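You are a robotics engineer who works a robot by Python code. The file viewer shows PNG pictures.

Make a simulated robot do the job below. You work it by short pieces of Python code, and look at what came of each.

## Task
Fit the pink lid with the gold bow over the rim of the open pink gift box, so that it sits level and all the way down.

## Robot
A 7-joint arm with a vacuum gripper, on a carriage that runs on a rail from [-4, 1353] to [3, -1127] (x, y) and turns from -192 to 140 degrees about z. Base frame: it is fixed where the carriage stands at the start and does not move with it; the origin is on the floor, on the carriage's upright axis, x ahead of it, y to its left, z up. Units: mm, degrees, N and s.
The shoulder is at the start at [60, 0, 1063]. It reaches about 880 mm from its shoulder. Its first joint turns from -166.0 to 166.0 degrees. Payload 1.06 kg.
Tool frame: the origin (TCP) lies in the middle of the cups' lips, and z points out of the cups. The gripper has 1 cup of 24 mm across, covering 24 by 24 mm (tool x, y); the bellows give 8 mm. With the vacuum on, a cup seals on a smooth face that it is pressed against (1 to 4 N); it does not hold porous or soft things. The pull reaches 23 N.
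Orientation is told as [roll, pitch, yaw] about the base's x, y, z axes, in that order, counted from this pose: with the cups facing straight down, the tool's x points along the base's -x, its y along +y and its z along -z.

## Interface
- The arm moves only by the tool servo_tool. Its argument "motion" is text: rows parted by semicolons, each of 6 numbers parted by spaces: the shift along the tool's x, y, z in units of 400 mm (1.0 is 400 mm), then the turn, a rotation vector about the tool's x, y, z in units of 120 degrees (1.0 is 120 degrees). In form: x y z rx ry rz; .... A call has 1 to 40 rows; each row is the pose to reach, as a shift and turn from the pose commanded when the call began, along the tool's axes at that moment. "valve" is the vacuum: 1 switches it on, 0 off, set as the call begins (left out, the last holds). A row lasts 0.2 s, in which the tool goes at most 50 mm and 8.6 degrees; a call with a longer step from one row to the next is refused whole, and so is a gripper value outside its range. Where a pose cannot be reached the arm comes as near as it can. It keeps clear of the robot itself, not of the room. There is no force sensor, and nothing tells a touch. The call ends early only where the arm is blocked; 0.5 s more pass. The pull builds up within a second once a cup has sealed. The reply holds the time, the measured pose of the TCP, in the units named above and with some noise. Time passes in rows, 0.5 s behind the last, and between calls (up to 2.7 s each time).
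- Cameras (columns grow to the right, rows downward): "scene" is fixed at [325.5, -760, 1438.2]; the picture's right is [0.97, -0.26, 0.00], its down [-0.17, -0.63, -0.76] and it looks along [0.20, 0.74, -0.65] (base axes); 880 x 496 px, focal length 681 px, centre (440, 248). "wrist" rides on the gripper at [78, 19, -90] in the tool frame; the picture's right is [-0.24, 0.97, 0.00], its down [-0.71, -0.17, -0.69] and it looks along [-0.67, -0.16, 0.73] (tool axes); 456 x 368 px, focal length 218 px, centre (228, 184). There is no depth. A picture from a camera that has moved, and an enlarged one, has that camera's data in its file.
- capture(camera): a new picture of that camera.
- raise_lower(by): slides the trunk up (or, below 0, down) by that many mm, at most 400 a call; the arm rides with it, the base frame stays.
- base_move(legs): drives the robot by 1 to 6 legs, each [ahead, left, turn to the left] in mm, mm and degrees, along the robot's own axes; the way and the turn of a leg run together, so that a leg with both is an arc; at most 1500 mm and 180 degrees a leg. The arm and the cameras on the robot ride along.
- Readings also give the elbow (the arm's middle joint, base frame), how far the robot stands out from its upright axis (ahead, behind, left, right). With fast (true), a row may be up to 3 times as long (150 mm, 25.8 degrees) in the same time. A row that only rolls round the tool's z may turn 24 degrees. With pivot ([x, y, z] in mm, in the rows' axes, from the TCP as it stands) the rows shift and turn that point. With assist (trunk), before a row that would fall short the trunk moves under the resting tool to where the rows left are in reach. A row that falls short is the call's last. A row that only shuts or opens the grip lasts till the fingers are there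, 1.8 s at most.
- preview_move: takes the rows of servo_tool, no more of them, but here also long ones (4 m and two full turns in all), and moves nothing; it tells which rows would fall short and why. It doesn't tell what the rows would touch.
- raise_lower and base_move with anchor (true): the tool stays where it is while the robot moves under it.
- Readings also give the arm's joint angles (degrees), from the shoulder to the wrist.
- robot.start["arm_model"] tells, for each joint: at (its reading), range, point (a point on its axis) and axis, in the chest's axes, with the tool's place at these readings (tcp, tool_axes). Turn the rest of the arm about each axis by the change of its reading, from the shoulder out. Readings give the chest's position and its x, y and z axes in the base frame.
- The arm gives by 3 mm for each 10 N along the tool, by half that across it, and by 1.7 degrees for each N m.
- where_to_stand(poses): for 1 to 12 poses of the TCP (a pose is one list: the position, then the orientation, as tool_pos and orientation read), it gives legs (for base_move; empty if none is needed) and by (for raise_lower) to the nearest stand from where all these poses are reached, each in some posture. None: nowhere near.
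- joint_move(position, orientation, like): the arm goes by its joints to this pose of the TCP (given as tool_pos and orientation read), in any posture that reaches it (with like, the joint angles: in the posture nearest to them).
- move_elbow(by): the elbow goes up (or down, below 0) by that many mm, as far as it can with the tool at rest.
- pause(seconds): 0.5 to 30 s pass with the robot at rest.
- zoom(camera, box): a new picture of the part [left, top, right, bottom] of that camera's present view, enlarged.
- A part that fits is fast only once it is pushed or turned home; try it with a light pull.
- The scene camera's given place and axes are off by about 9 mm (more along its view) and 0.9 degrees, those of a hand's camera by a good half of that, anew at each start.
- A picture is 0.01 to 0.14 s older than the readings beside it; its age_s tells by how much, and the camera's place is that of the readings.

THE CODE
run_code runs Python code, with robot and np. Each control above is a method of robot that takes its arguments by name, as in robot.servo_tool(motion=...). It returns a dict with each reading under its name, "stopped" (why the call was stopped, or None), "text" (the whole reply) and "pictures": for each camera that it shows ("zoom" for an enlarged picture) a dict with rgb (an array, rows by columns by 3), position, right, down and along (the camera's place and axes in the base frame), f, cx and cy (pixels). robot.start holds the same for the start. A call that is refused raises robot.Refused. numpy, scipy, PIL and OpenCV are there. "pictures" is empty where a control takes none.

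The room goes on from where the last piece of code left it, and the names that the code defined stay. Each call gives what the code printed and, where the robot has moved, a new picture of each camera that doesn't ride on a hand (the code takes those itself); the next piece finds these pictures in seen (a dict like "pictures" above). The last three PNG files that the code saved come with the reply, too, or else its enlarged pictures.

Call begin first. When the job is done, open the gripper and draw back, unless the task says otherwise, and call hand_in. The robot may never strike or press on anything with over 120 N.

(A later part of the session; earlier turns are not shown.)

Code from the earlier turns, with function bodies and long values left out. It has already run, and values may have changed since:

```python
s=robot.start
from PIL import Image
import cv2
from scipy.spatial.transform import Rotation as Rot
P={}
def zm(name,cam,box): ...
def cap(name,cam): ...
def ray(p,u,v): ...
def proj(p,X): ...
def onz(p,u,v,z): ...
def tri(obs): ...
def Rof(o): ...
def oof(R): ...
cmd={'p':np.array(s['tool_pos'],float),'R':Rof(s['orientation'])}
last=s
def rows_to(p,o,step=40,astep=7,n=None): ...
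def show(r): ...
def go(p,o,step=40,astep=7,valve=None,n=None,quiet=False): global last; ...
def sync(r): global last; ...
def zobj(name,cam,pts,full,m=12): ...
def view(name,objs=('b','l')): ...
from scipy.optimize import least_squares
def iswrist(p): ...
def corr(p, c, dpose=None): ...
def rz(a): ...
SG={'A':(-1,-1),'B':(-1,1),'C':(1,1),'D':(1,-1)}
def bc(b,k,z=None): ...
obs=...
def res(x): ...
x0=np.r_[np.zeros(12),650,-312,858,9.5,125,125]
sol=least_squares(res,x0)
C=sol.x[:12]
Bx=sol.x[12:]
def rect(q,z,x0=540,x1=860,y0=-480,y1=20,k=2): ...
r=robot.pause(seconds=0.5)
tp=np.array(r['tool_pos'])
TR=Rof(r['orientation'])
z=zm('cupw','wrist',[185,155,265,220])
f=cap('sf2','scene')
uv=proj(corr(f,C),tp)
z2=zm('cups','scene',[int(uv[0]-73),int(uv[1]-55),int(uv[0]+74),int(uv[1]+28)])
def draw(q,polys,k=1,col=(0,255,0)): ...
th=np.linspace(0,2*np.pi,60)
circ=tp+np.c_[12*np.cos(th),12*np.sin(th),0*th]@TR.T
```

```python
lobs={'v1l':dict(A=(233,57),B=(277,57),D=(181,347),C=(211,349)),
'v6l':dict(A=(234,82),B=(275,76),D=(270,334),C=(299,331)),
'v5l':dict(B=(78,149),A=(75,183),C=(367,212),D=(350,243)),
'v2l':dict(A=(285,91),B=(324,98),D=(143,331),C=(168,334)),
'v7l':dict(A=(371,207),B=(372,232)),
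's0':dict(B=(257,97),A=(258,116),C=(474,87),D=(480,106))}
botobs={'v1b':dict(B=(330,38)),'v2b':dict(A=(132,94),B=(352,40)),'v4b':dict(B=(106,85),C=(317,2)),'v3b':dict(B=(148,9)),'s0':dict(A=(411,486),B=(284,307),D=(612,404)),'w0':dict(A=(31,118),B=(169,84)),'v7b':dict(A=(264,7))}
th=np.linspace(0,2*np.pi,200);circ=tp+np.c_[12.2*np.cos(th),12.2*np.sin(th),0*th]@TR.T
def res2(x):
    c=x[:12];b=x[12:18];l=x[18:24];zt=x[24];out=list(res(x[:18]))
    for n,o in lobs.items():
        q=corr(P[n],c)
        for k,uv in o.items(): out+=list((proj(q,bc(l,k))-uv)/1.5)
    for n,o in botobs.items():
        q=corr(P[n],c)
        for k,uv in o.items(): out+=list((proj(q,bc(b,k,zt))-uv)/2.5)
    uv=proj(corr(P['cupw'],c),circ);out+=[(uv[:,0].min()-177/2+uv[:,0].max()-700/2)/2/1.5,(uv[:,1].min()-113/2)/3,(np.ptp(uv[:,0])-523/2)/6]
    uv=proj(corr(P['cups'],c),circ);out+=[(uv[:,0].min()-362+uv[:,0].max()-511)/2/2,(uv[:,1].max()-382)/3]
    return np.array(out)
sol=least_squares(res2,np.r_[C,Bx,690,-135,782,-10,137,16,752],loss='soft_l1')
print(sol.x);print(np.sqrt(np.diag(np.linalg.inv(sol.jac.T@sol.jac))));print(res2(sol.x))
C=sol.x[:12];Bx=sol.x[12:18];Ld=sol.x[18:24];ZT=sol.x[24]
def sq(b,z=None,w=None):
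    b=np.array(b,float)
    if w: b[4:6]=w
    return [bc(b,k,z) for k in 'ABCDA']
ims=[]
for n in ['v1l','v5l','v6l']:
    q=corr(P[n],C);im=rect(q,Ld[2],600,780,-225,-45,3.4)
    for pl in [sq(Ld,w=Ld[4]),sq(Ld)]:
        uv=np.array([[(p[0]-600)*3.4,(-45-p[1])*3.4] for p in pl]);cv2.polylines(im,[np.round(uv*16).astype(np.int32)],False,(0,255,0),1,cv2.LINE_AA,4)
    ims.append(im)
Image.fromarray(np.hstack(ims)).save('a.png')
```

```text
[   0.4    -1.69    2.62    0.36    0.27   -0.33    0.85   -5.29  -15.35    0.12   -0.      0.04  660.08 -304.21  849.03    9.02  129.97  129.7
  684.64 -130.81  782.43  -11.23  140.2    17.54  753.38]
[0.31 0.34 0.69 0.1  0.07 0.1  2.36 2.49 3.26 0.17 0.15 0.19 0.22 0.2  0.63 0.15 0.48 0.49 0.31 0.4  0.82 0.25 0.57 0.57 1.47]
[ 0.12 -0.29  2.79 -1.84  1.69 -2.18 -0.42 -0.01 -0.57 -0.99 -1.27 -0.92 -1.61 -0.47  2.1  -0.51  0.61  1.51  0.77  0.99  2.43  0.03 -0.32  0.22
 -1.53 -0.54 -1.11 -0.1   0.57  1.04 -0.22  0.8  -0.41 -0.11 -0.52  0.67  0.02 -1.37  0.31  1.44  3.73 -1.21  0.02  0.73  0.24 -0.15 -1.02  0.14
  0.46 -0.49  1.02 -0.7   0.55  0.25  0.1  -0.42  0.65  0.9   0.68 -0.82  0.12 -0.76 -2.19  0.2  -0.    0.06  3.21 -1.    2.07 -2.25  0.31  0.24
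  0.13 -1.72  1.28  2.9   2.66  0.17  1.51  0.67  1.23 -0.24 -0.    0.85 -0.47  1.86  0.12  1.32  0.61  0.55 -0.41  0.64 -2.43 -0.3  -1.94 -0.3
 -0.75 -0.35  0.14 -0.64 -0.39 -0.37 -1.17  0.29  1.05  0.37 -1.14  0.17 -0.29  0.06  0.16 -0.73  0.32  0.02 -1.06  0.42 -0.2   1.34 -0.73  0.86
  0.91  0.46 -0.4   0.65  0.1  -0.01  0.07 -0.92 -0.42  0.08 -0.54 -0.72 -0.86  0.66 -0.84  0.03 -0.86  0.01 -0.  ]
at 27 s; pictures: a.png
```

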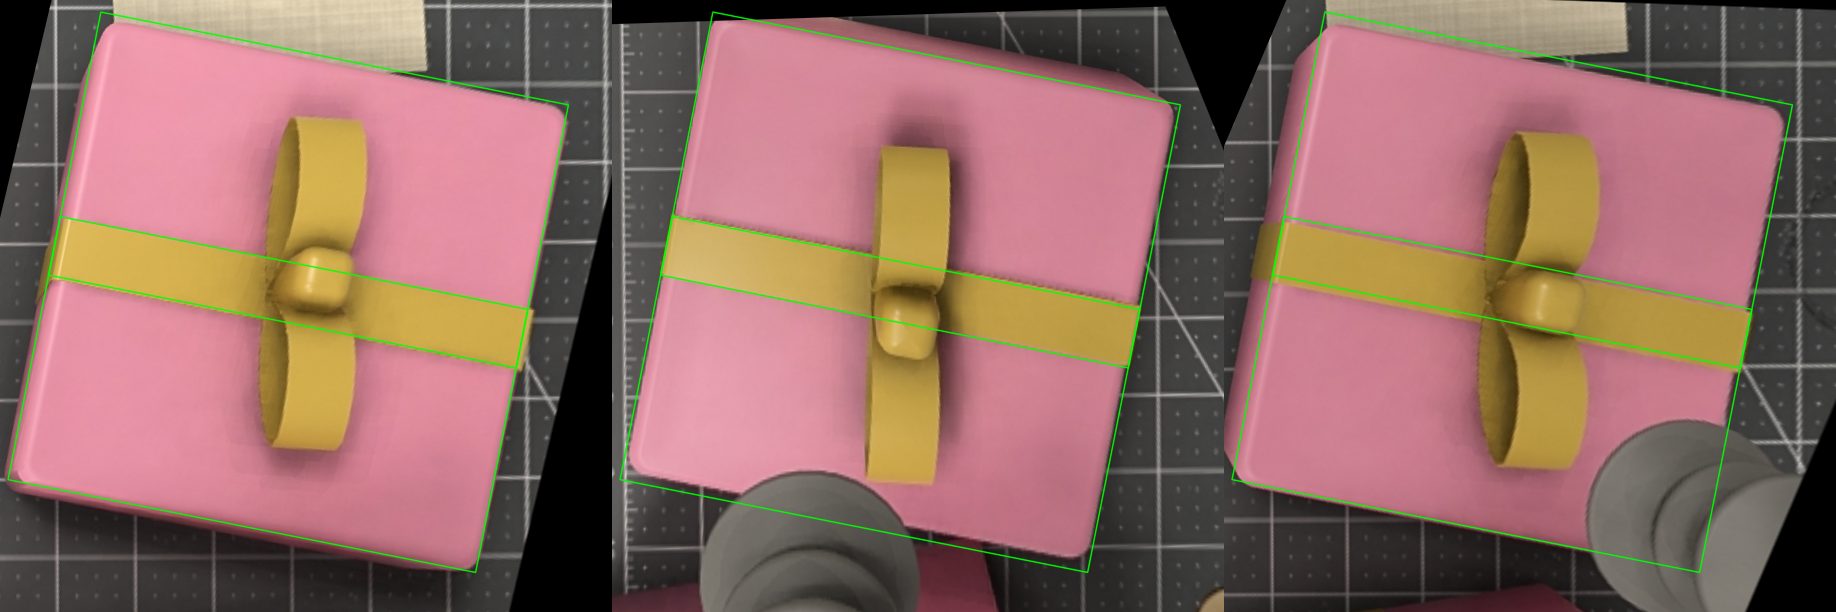

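```python
BOX=np.array([bc(Bx,k,z) for z in (Bx[2],ZT) for k in 'ABCD'])
Lw=Ld.copy();Lw[4:6]=140
LID=np.array([bc(Lw,k,z) for z in (Ld[2],ZT) for k in 'ABCD'])
gl=np.array([-31,25,0.])
pick=Ld[:3]+rz(Ld[3])@gl;yaw_pick=-42.5
place=Bx[:3]+rz(Bx[3]-90)@gl;yaw_place=yaw_pick+(Bx[3]-90-Ld[3])
print(pick,place,yaw_place)
def goc(p,o,it=2,**kw):
    # go, then trim by the measured pose
    p=np.array(p,float);r=go(p,o,quiet=True,**kw)
    for i in range(it):
        if r['stopped']: break
        r=robot.pause(seconds=0.5);e=p-np.array(r['tool_pos']);eo=np.array(o)-np.array(r['orientation'])
        if np.abs(e).max()<0.3 and np.abs(eo).max()<0.15: break
        sync(r);r=go(p,o,quiet=True)
    show(r);return r
go([place[0],place[1],950],[0,0,yaw_place])
goc([place[0],place[1],890],[0,0,yaw_place]);view('d1',('b',))
```

```text
[ 659.1  -100.26  782.43] [ 679.91 -269.67  849.03] -112.25005374270326
t 31.1 pos [671.7, -288.0, 955.5] ori [0.0, -0.1, -161.7] j [36.9, 84.2, 95.5, 62.5, -87.3, 97.6, -172.4] stopped None
t 33.6 pos [670.8, -286.2, 895.0] ori [0.0, -0.1, -160.5] j [37.9, 89.8, 92.8, 64.9, -91.0, 92.7, -172.3] stopped None
d1b (368, 456, 3) 372.3 181.8 303.0
t 34.3 pos [670.8, -286.2, 894.9] ori [0.0, -0.1, -160.5] j [37.9, 89.8, 92.8, 64.9, -90.9, 92.7, -172.3] stopped None
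at 34 s; pictures: scene, d1.png, d1b.png
```

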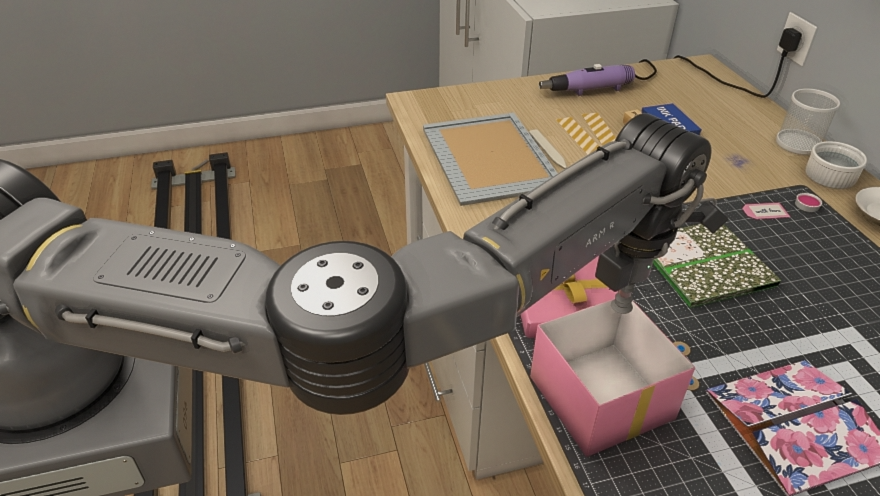

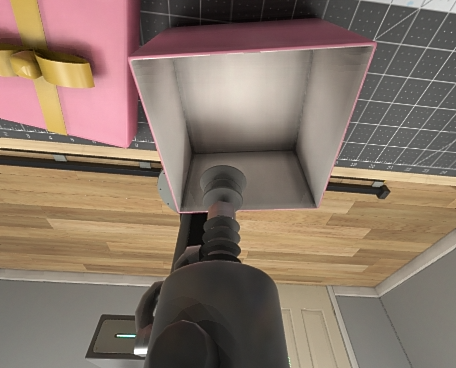

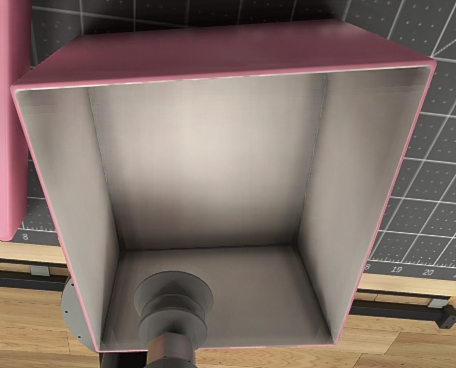

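```python
sync(last)
r=go(cmd['p']+[0,0,110],oof(cmd['R']));print(r['text']);sync(r)
r=go([640,-280,1010],[0,0,120]);sync(r)
r=go([640,-280,1010],[0,0,20]);sync(r);print(r['text'])
```

```text
t 35.3 pos [669.2, -289.1, 937.6] ori [0.0, -0.1, -160.5] j [37.5, 88.6, 98.4, 64.2, -92.3, 98.2, -172.7] stopped None
clock: 35.3
tool_pos: [669.2, -289.1, 937.6]
orientation: [0.0, -0.1, -160.5]
joint angles: [37.5, 88.6, 98.4, 64.2, -92.3, 98.2, -172.7]
elbow: [346.0, -408.0, 1088.1]
out of reach, approached as far as the arm can: row 2 (row 2: joint 7 at its end (1 is at the shoulder); short by 32.0 mm and 0.0 degrees)
joints allow a turn about the tool's z of: [340.0, 0.0]
trunk travel left (down, up): [-482.0, 108.0]
robot x, y, heading: [2.2, -235.2, -0.2]
stands out: [776.0, 223.0, 1801.0, 1099.0]
chest position: [1.6, -237.5, 1074.4]
chest axes: [[1.0, 0.0, -0.0001], [0.0, 1.0, 0.0], [0.0001, 0.0, 1.0]]
t 38.0 pos [641.0, -281.0, 1009.0] ori [-0.2, 0.2, 119.7] j [41.3, 77.3, 94.5, 70.6, -79.7, 98.3, -89.1] stopped None
t 41.4 pos [641.0, -279.2, 1010.6] ori [0.0, 0.1, 19.8] j [41.6, 74.1, 90.3, 70.9, -75.0, 95.4, 10.3] stopped None
clock: 41.4
tool_pos: [641.0, -279.2, 1010.6]
orientation: [0.0, 0.1, 19.8]
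joint angles: [41.6, 74.1, 90.3, 70.9, -75.0, 95.4, 10.3]
elbow: [323.3, -422.1, 1164.5]
joints allow a turn about the tool's z of: [170.0, -180.0]
trunk travel left (down, up): [-482.0, 108.0]
robot x, y, heading: [2.2, -235.2, -0.2]
stands out: [691.0, 223.0, 1801.0, 1099.0]
chest position: [1.5, -237.0, 1074.6]
chest axes: [[1.0, 0.0, 0.0001], [0.0, 1.0, 0.0], [-0.0001, 0.0, 1.0]]
at 41 s; pictures: scene
```

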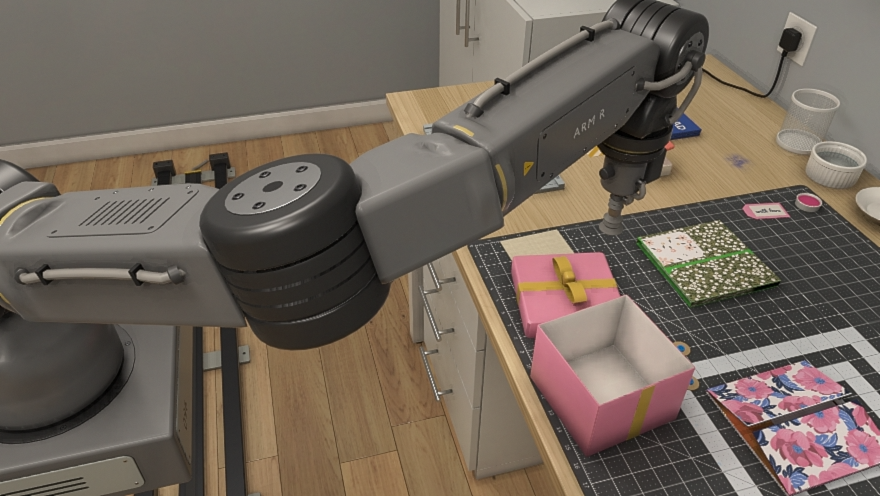

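```python
r=robot.move_elbow(by=200);print(r['text']);sync(r)
def go(p,o,step=40,astep=7,valve=None,n=None,quiet=False):
    global last
    kw={} if valve is None else {'valve':valve}
    r=robot.servo_tool(motion=rows_to(p,o,step,astep,n),**kw)
    cmd['p']=np.array(p,float);cmd['R']=Rof(o);last=r
    bad=r['stopped'] or 'out of reach' in r['text']
    if not quiet or bad: show(r)
    if bad:
        print(r['text']);sync(r);raise RuntimeError('move fell short')
    return r
go([place[0],place[1],960],[0,0,yaw_place])
goc([place[0],place[1],890],[0,0,yaw_place]);view('d2',('b',))
```

```text
clock: 43.5
tool_pos: [641.3, -278.8, 1010.5]
orientation: [0.1, 0.1, 19.9]
joint angles: [13.9, 41.6, 16.2, 70.9, -11.4, 69.0, -17.4]
elbow: [303.1, -288.0, 1300.1]
out of reach, approached as far as the arm can: row 1
trunk travel left (down, up): [-482.0, 108.0]
robot x, y, heading: [2.2, -235.3, -0.2]
stands out: [684.0, 223.0, 1801.0, 1099.0]
chest position: [1.6, -237.0, 1074.6]
chest axes: [[1.0, 0.0, 0.0], [0.0, 1.0, 0.0], [0.0, 0.0, 1.0]]
t 47.7 pos [679.1, -268.3, 958.7] ori [0.0, 0.1, -112.4] j [-2.8, 52.2, -11.2, 59.9, 9.6, 68.8, 104.7] stopped None
t 50.5 pos [679.9, -270.6, 890.1] ori [0.0, 0.1, -112.7] j [-2.7, 57.3, -10.9, 62.3, 10.5, 61.3, 104.3] stopped None
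d2b (368, 456, 3) 329.4 217.4 262.0
t 51.2 pos [679.8, -270.5, 890.1] ori [-0.1, 0.1, -112.5] j [-2.7, 57.3, -10.9, 62.3, 10.5, 61.3, 104.3] stopped None
at 51 s; pictures: scene, d2.png, d2b.png
```

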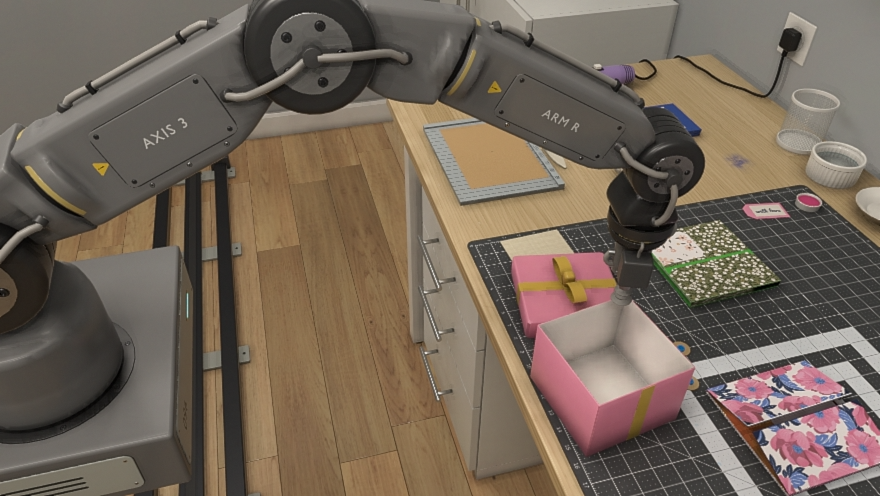

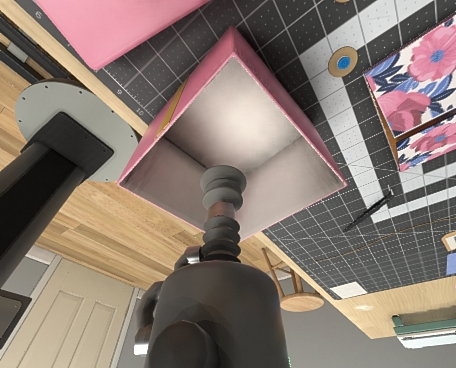

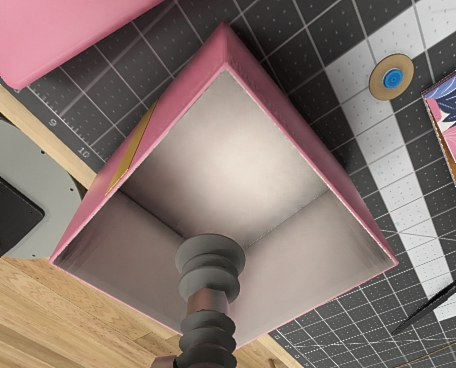

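```python
from scipy.ndimage import map_coordinates,gaussian_filter
def feat(p,kind='pink'):
    im=p['rgb'].astype(float)
    if kind=='pink': return (im[...,0]-im[...,1])/(im[...,0]+im[...,1]+20)
    if kind=='rg': return (im[...,0]-im[...,1])/255
    if kind=='gold': return (im[...,1]-im[...,2])/255
    return im.mean(2)/255
def edgepts(q,F,X0,X1,nrm3,sign,rng=6,n=30,t0=.08,t1=.92,thr=0.01):
    # edge along X0-X1; nrm3: 3D direction that tells the + side; sign: F rises (+1) toward + side
    out=[];H,W=F.shape
    for t in np.linspace(t0,t1,n):
        X=X0+(X1-X0)*t;uv=proj(q,X);d=proj(q,X+(X1-X0)*.01)-uv;d/=np.linalg.norm(d);nn=np.array([-d[1],d[0]])
        if nn@(proj(q,X+nrm3)-uv)<0: nn=-nn
        ss=np.arange(-rng,rng+.01,.25)
        pts=uv+ss[:,None,None]*nn+np.arange(-2,3)[None,:,None]*d
        if pts.min()<1 or pts[...,0].max()>W-1 or pts[...,1].max()>H-1: continue
        pr=map_coordinates(F,[pts[...,1]-.5,pts[...,0]-.5],order=1).mean(1)
        g=np.gradient(gaussian_filter(pr,2.5),.25)*sign;i=np.argmax(g)
        if i<2 or i>len(g)-3 or g[i]<thr: continue
        den=g[i-1]-2*g[i]+g[i+1];off=0.5*(g[i-1]-g[i+1])/den if den else 0
        out.append(uv+(ss[i]+off*.25)*nn)
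    return np.array(out).reshape(-1,2)
def ldist(q,X0,X1,pts):
    a,b=proj(q,X0),proj(q,X1);d=(b-a)/np.linalg.norm(b-a);return (pts-a)@np.array([-d[1],d[0]])
zm('d2x','wrist',[110,40,250,200]);zm('d2y','wrist',[215,40,355,200]);zm('d2z','wrist',[110,150,250,260]);zm('d2w','wrist',[215,150,355,260])
zm('sb1','scene',[520,285,710,395]);zm('sb2','scene',[520,350,710,460])
Bi=Bx.copy();Bi[4:6]=127
names=['v1b','v2b','v3b','v4b','v7b','d1b','d2b','d2x','d2y','d2z','d2w','sb1','sb2']
E={}
for n in names:
    q=corr(P[n],C);F=feat(P[n],'rg');E[n]={}
    for a,b in ['AB','BC','CD','DA']:
        X0,X1=bc(Bi,a),bc(Bi,b);nr=(X0+X1)/2-Bi[:3];nr/=np.linalg.norm(nr)
        E[n][a+b]=edgepts(q,F,X0,X1,nr,1,rng=7 if n[0]=='v' or n[-1]=='b' else 10,thr=.02)
for grp in [['v1b'],['v2b'],['v3b'],['v4b'],['v7b'],['d1b'],['d2b'],['d2x','d2y','d2z','d2w'],['sb1','sb2']]:
    def rr(x):
        b=np.r_[x[0],x[1],Bx[2],x[2],x[3],x[4]]
        return np.concatenate([ldist(corr(P[n],C),bc(b,e[0]),bc(b,e[1]),pts) for n in grp for e,pts in E[n].items()])
    so=least_squares(rr,[Bi[0],Bi[1],Bi[3],127,127],loss='cauchy',f_scale=.5)
    print(grp,so.x,np.median(np.abs(so.fun)).round(2),len(so.fun))
Image.fromarray(np.hstack([draw(corr(P[n],C),[sq(Bi)],2) for n in ['d2x','d2y']])).save('a.png')
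Image.fromarray(np.vstack([draw(corr(P[n],C),[sq(Bi)],1) for n in ['sb1','sb2']])).save('b.png')
Image.fromarray(P['d2z']['rgb']).save('c.png')
```

```text
d2x (368, 456, 3) 500.3 338.4 331.2
d2y (368, 456, 3) 500.3 96.9 331.2
d2z (368, 456, 3) 708.5 384.3 115.6
d2w (368, 456, 3) 708.5 42.3 115.6
sb1 (496, 880, 3) 3072.4 -349.1 -166.8
sb2 (496, 880, 3) 3072.4 -349.1 -459.9
['v1b'] [ 660.66 -305.33    9.13  128.38  127.57] 0.08 120
['v2b'] [ 660.62 -303.7     9.18  128.42  128.77] 0.08 104
['v3b'] [ 659.49 -304.19    9.27  129.2   128.47] 0.05 106
['v4b'] [ 660.21 -304.21    9.03  128.94  128.34] 0.08 96
['v7b'] [ 659.94 -303.67    9.24  128.66  129.26] 0.05 107
['d1b'] [ 661.03 -303.06    9.14  128.35  129.2 ] 0.1 95
['d2b'] [ 658.58 -303.47    9.16  128.5   129.25] 0.1 112
['d2x', 'd2y', 'd2z', 'd2w'] [ 658.42 -303.82    9.21  129.01  129.79] 0.21 157
['sb1', 'sb2'] [ 660.41 -303.96    8.96  127.99  128.84] 0.1 159
at 51 s; pictures: a.png, b.png, c.png
```

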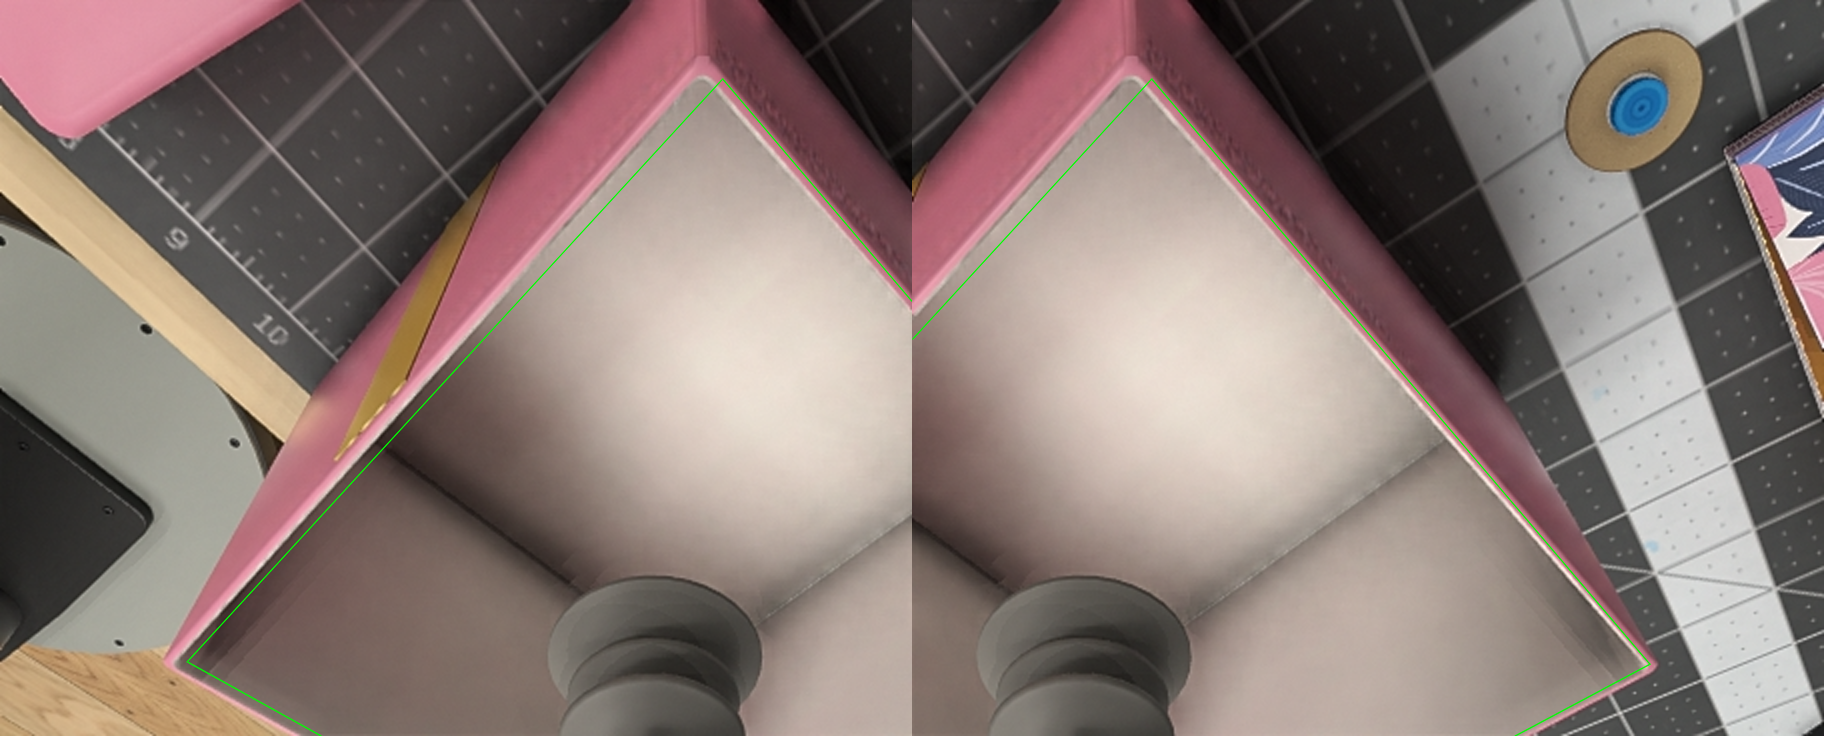

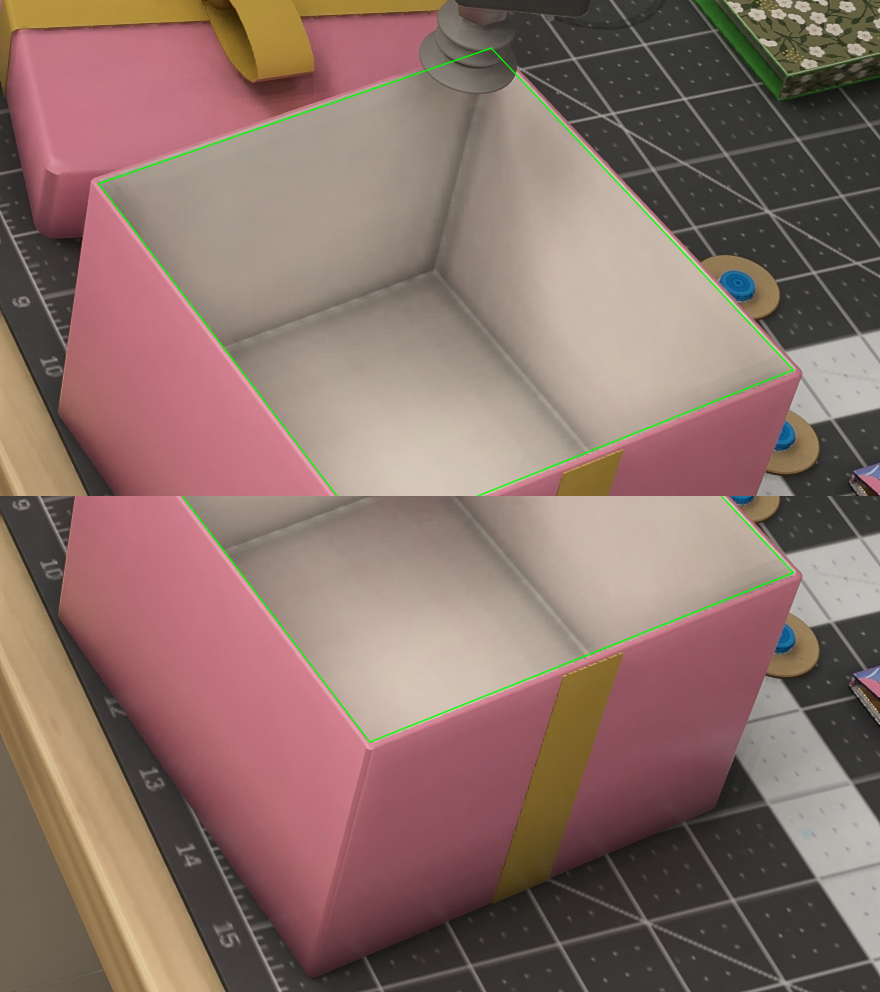

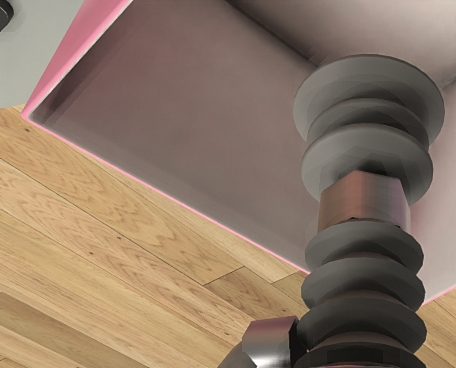

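```python
BOXW=np.array([658.5,-303.6,849.0,9.2,131.5,131.5]);BOXS=np.array([660.4,-303.96,849.0,8.96,131.5,131.5])
go([place[0],place[1],930],[0,0,yaw_place])
go([pick[0],pick[1],900],[0,0,yaw_pick])
goc([pick[0],pick[1],810],[0,0,yaw_pick]);view('p1',('l',))
zm('sp1','scene',[490,205,680,345])
r=last
q=corr(P['p1l'],C)
th=np.linspace(0,2*np.pi,60);circ=pick+np.c_[12*np.cos(th),12*np.sin(th),0*th]
Image.fromarray(draw(q,[sq(Lw),sq(Lw,ZT),sq(Ld),circ],2)).save('a.png')
Image.fromarray(draw(corr(P['sp1'],C),[sq(Lw),sq(Lw,ZT),sq(Ld),circ],1)).save('b.png')
```

```text
t 51.9 pos [679.4, -272.4, 928.6] ori [0.0, 0.1, -112.7] j [-2.7, 54.1, -11.4, 61.4, 10.2, 65.3, 104.4] stopped None
t 54.3 pos [659.3, -101.7, 899.9] ori [-0.3, -0.3, -42.7] j [-11.6, 55.0, 2.4, 64.0, -2.6, 61.1, 56.9] stopped None
t 57.3 pos [659.5, -100.2, 809.9] ori [-0.1, 0.5, -42.8] j [-11.5, 64.0, 2.3, 62.8, -2.1, 53.5, 56.6] stopped None
p1l (368, 456, 3) 321.5 218.4 240.9
t 58.0 pos [659.4, -100.2, 810.1] ori [-0.1, 0.5, -42.8] j [-11.5, 64.0, 2.3, 62.8, -2.1, 53.6, 56.6] stopped None
sp1 (496, 880, 3) 2414.0 -73.7 152.3
at 58 s; pictures: scene, sp1.png, a.png, b.png
```

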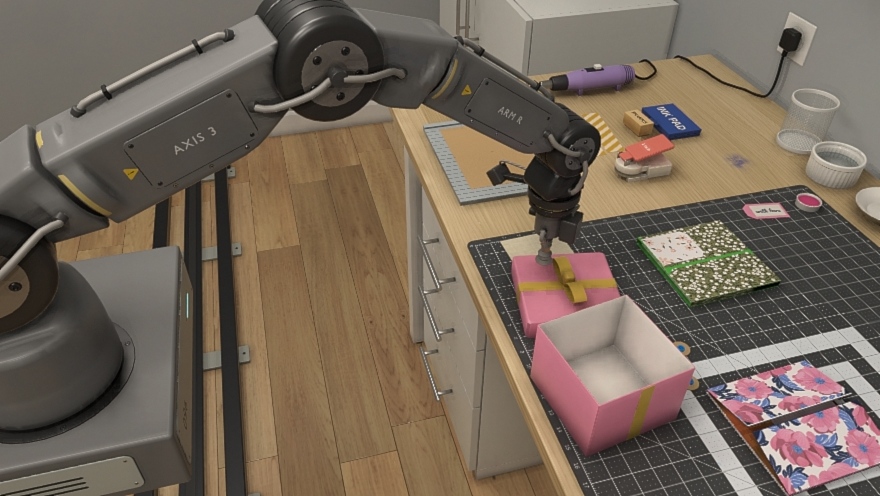

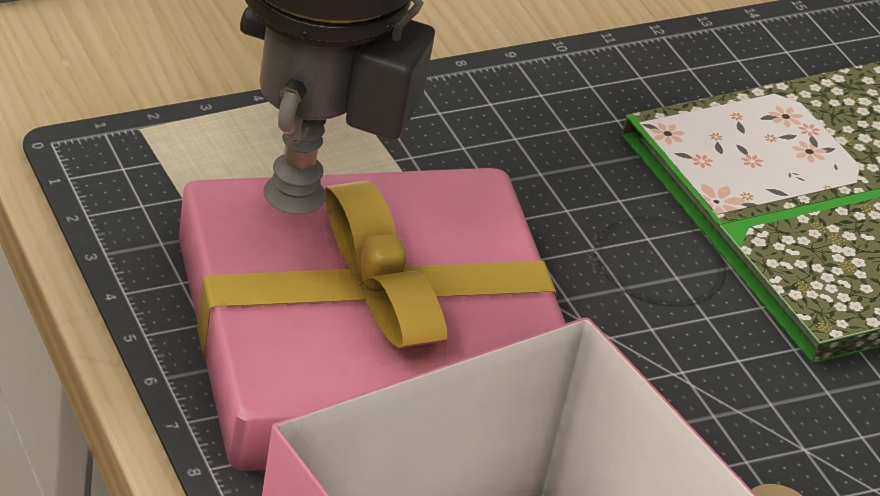

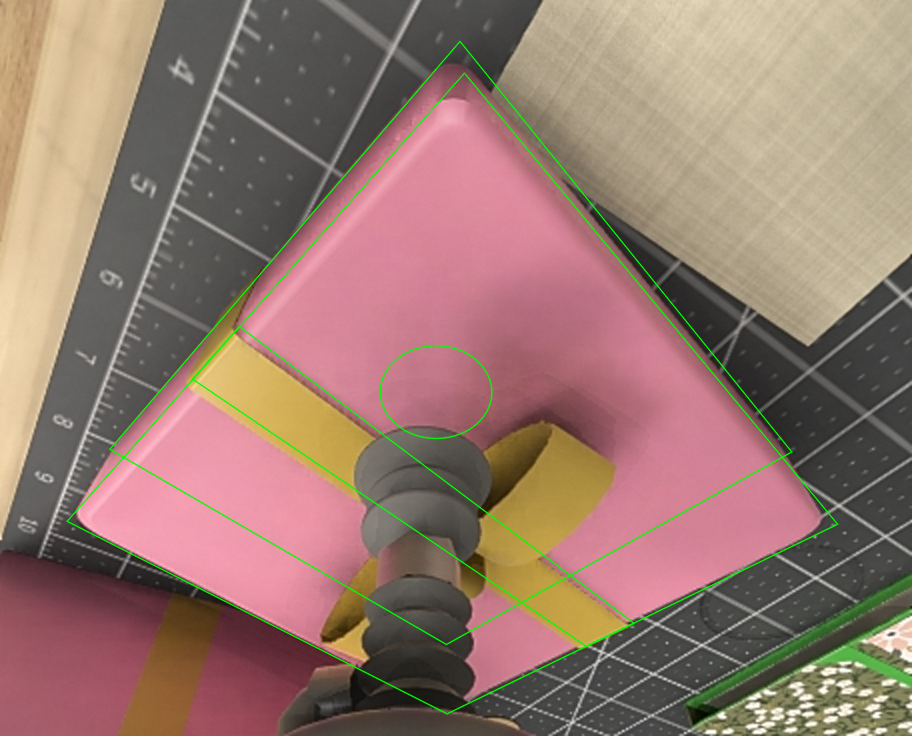

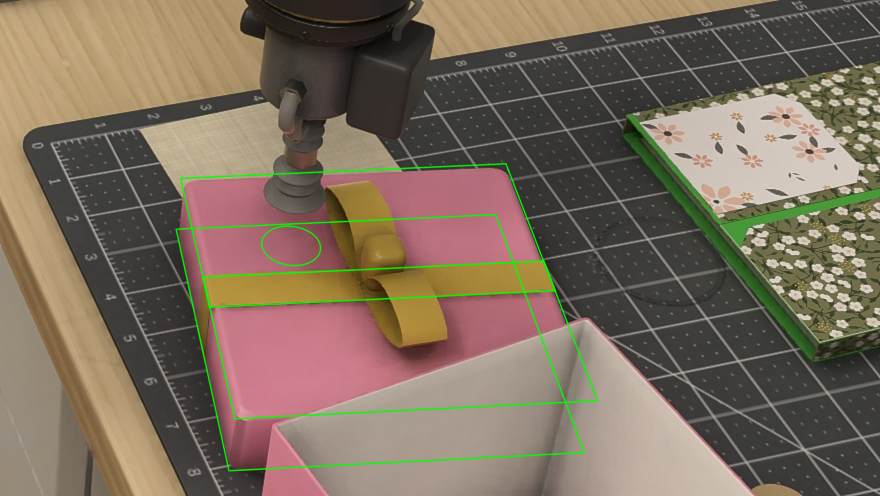

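```python
sync(last)
go([pick[0],pick[1],787],[0,0,yaw_pick],step=8)
view('p2',('l',))
go([pick[0],pick[1],779],[0,0,yaw_pick],step=2,valve=1)
r=robot.pause(seconds=1.2);print(r['text'])
view('p3',('l',))
zm('sp3','scene',[490,225,640,340])
Image.fromarray(np.hstack([cv2.resize(P[k]['rgb'],None,fx=2,fy=2,interpolation=cv2.INTER_CUBIC) for k in ['p2l','p3l']])).save('a.png')
```

```text
t 59.1 pos [659.8, -101.5, 788.1] ori [-0.1, -0.2, -42.3] j [-11.9, 66.6, 1.9, 61.8, -2.5, 51.7, 56.6] stopped None
p2l (368, 456, 3) 304.4 221.0 219.7
t 59.8 pos [659.5, -101.7, 788.2] ori [-0.1, -0.3, -42.3] j [-11.9, 66.5, 1.9, 61.9, -2.5, 51.7, 56.6] stopped None
t 60.7 pos [658.1, -99.7, 782.5] ori [0.1, -0.4, -42.3] j [-11.9, 67.1, 1.8, 62.0, -2.5, 50.8, 56.6] stopped None
clock: 61.9
tool_pos: [659.9, -100.8, 781.0]
orientation: [0.1, -0.4, -42.3]
joint angles: [-11.9, 67.2, 1.8, 61.9, -2.5, 50.7, 56.6]
elbow: [374.7, -171.6, 1166.7]
trunk travel left (down, up): [-482.0, 108.0]
robot x, y, heading: [2.2, -235.2, -0.2]
stands out: [709.0, 223.0, 1801.0, 1099.0]
chest position: [1.2, -237.1, 1074.6]
chest axes: [[1.0, 0.0, 0.0004], [0.0, 1.0, 0.0001], [-0.0004, -0.0001, 1.0]]
p3l (368, 456, 3) 298.7 218.4 211.5
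t 62.6 pos [659.9, -100.8, 780.6] ori [0.1, -0.4, -42.3] j [-11.9, 67.2, 1.8, 61.9, -2.5, 50.7, 56.6] stopped None
sp3 (496, 880, 3) 2938.8 -99.1 99.2
at 63 s; pictures: scene, p3l.png, sp3.png, a.png
```

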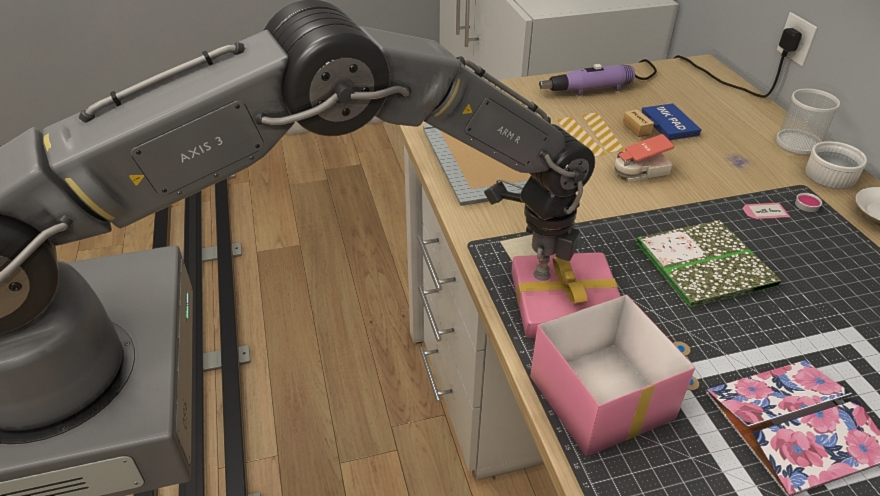

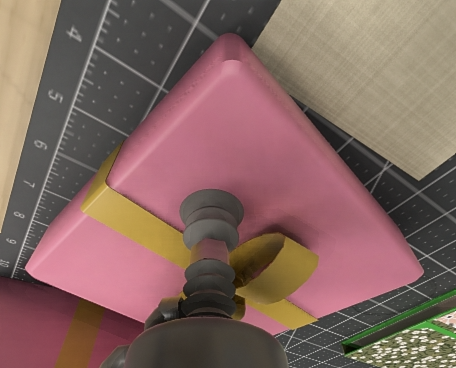

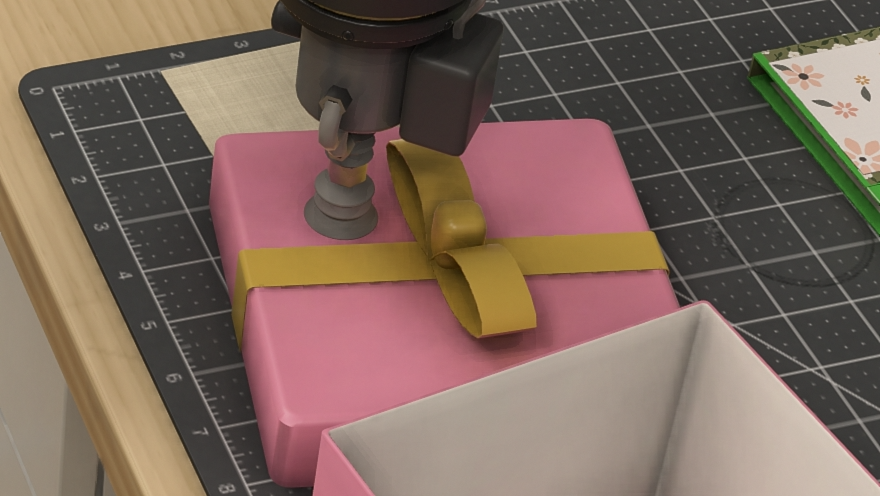

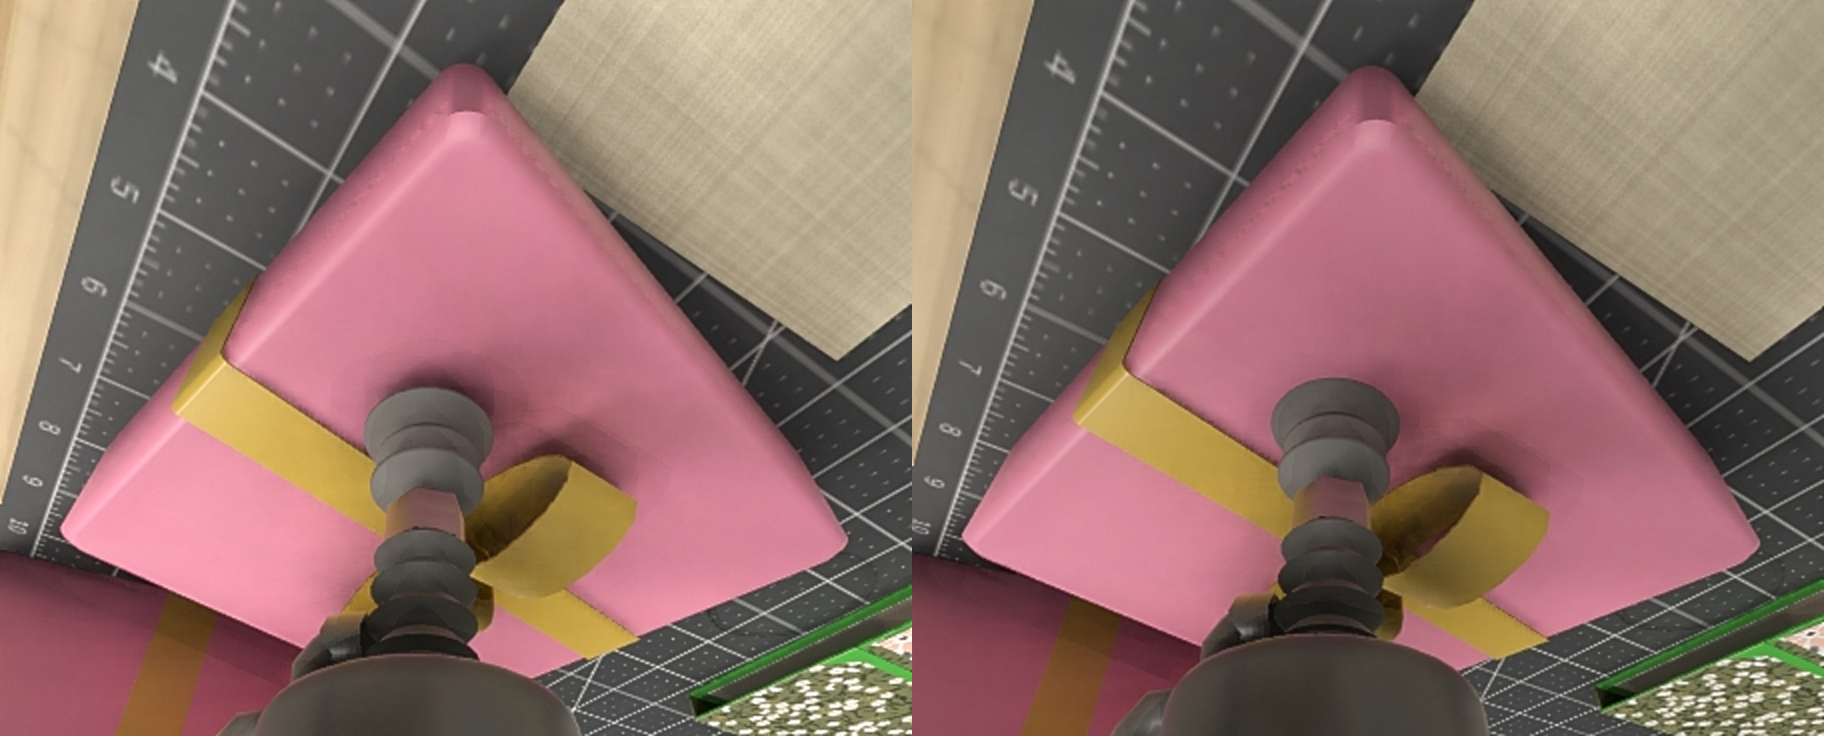

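```python
TILES={'a':[160,20,310,140],'b':[75,90,225,215],'c':[235,100,385,225],'d':[80,170,230,270],'e':[235,170,385,270]}
def tiles(name):
    r=robot.pause(seconds=0.5)
    f=cap(name,'wrist');f['tool']=(np.array(r['tool_pos']),np.array(r['orientation']))
    for k,b in TILES.items():
        z=robot.zoom(camera='wrist',box=b)['pictures']['zoom'];z['tool']=f['tool'];P[name+k]=z
    show(r)
tiles('t0')
go([pick[0],pick[1],805],[0,0,yaw_pick],step=5)
robot.pause(seconds=1)
tiles('t1')
zm('sp4','scene',[490,215,640,335])
Image.fromarray(np.hstack([cv2.resize(P[k]['rgb'],None,fx=2,fy=2,interpolation=cv2.INTER_CUBIC) for k in ['t0','t1']])).save('a.png')
```

```text
t 63.1 pos [658.7, -101.6, 780.2] ori [0.1, -0.4, -42.3] j [-11.9, 67.2, 1.8, 61.9, -2.5, 50.7, 56.6] stopped None
t 64.8 pos [658.2, -101.3, 805.4] ori [-0.2, -0.4, -42.2] j [-12.0, 64.2, 1.7, 63.4, -2.4, 52.3, 56.6] stopped None
t 66.3 pos [658.3, -101.3, 805.2] ori [-0.2, -0.4, -42.2] j [-12.0, 64.2, 1.7, 63.4, -2.4, 52.2, 56.6] stopped None
sp4 (496, 880, 3) 2816.3 -76.7 136.4
at 66 s; pictures: scene, t1.png, sp4.png, a.png
```

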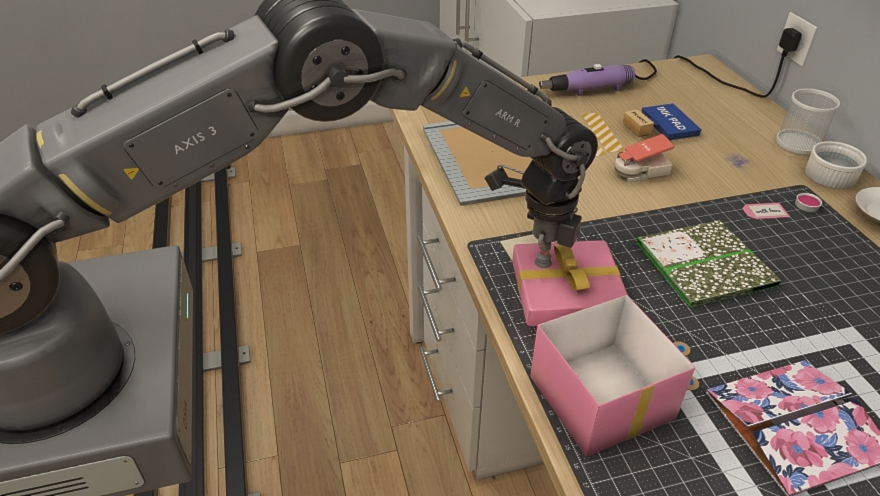

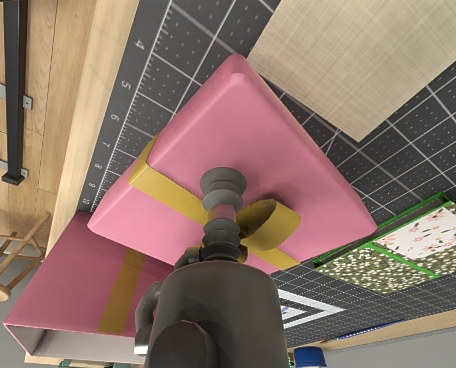

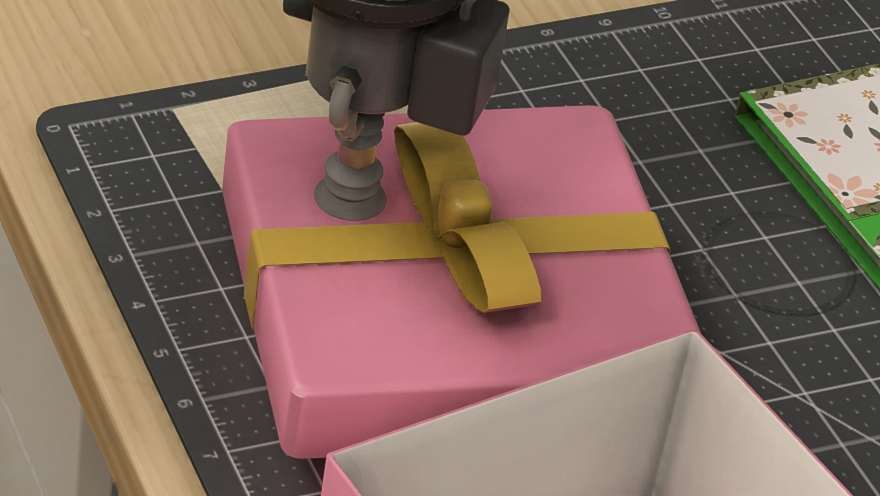

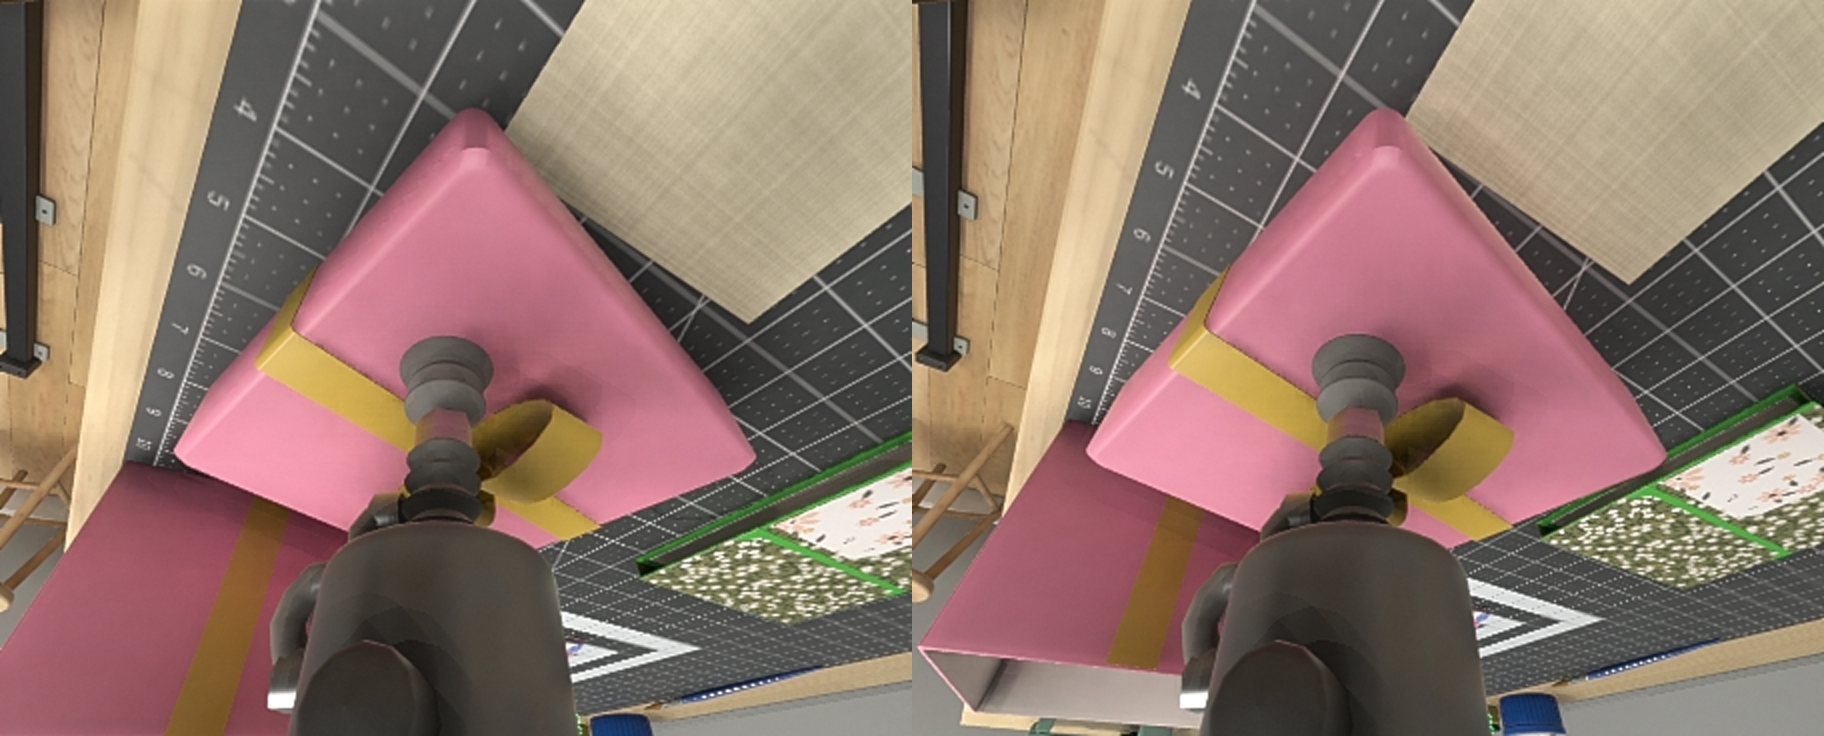

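```python
go([pick[0],pick[1],915],[0,0,yaw_pick],step=15)
go([place[0]-1.5,place[1]+0.5,915],[0,0,yaw_place+0.2],step=15,astep=4)
robot.pause(seconds=1)
tiles('t2')
zm('sh1','scene',[520,245,720,460])
Image.fromarray(np.vstack([np.hstack([P['t2'+k]['rgb'] for k in 'bac']),np.hstack([P['t2'+k]['rgb'] for k in ['d','','e']])])).save('a.png')
```

```text
t 68.3 pos [657.6, -99.4, 915.9] ori [-0.2, -0.4, -42.2] j [-12.3, 53.2, 1.6, 64.6, -1.8, 62.0, 56.4] stopped None
t 72.2 pos [678.9, -270.6, 917.6] ori [0.0, 0.1, -112.0] j [-2.8, 54.8, -11.1, 62.4, 10.2, 63.6, 103.7] stopped None
t 73.7 pos [678.8, -270.6, 917.8] ori [0.1, 0.1, -112.0] j [-2.9, 54.7, -11.1, 62.5, 10.2, 63.5, 103.7] stopped None
sh1 (496, 880, 3) 1571.9 24.7 6.9
at 74 s; pictures: scene, t2.png, sh1.png, a.png
```

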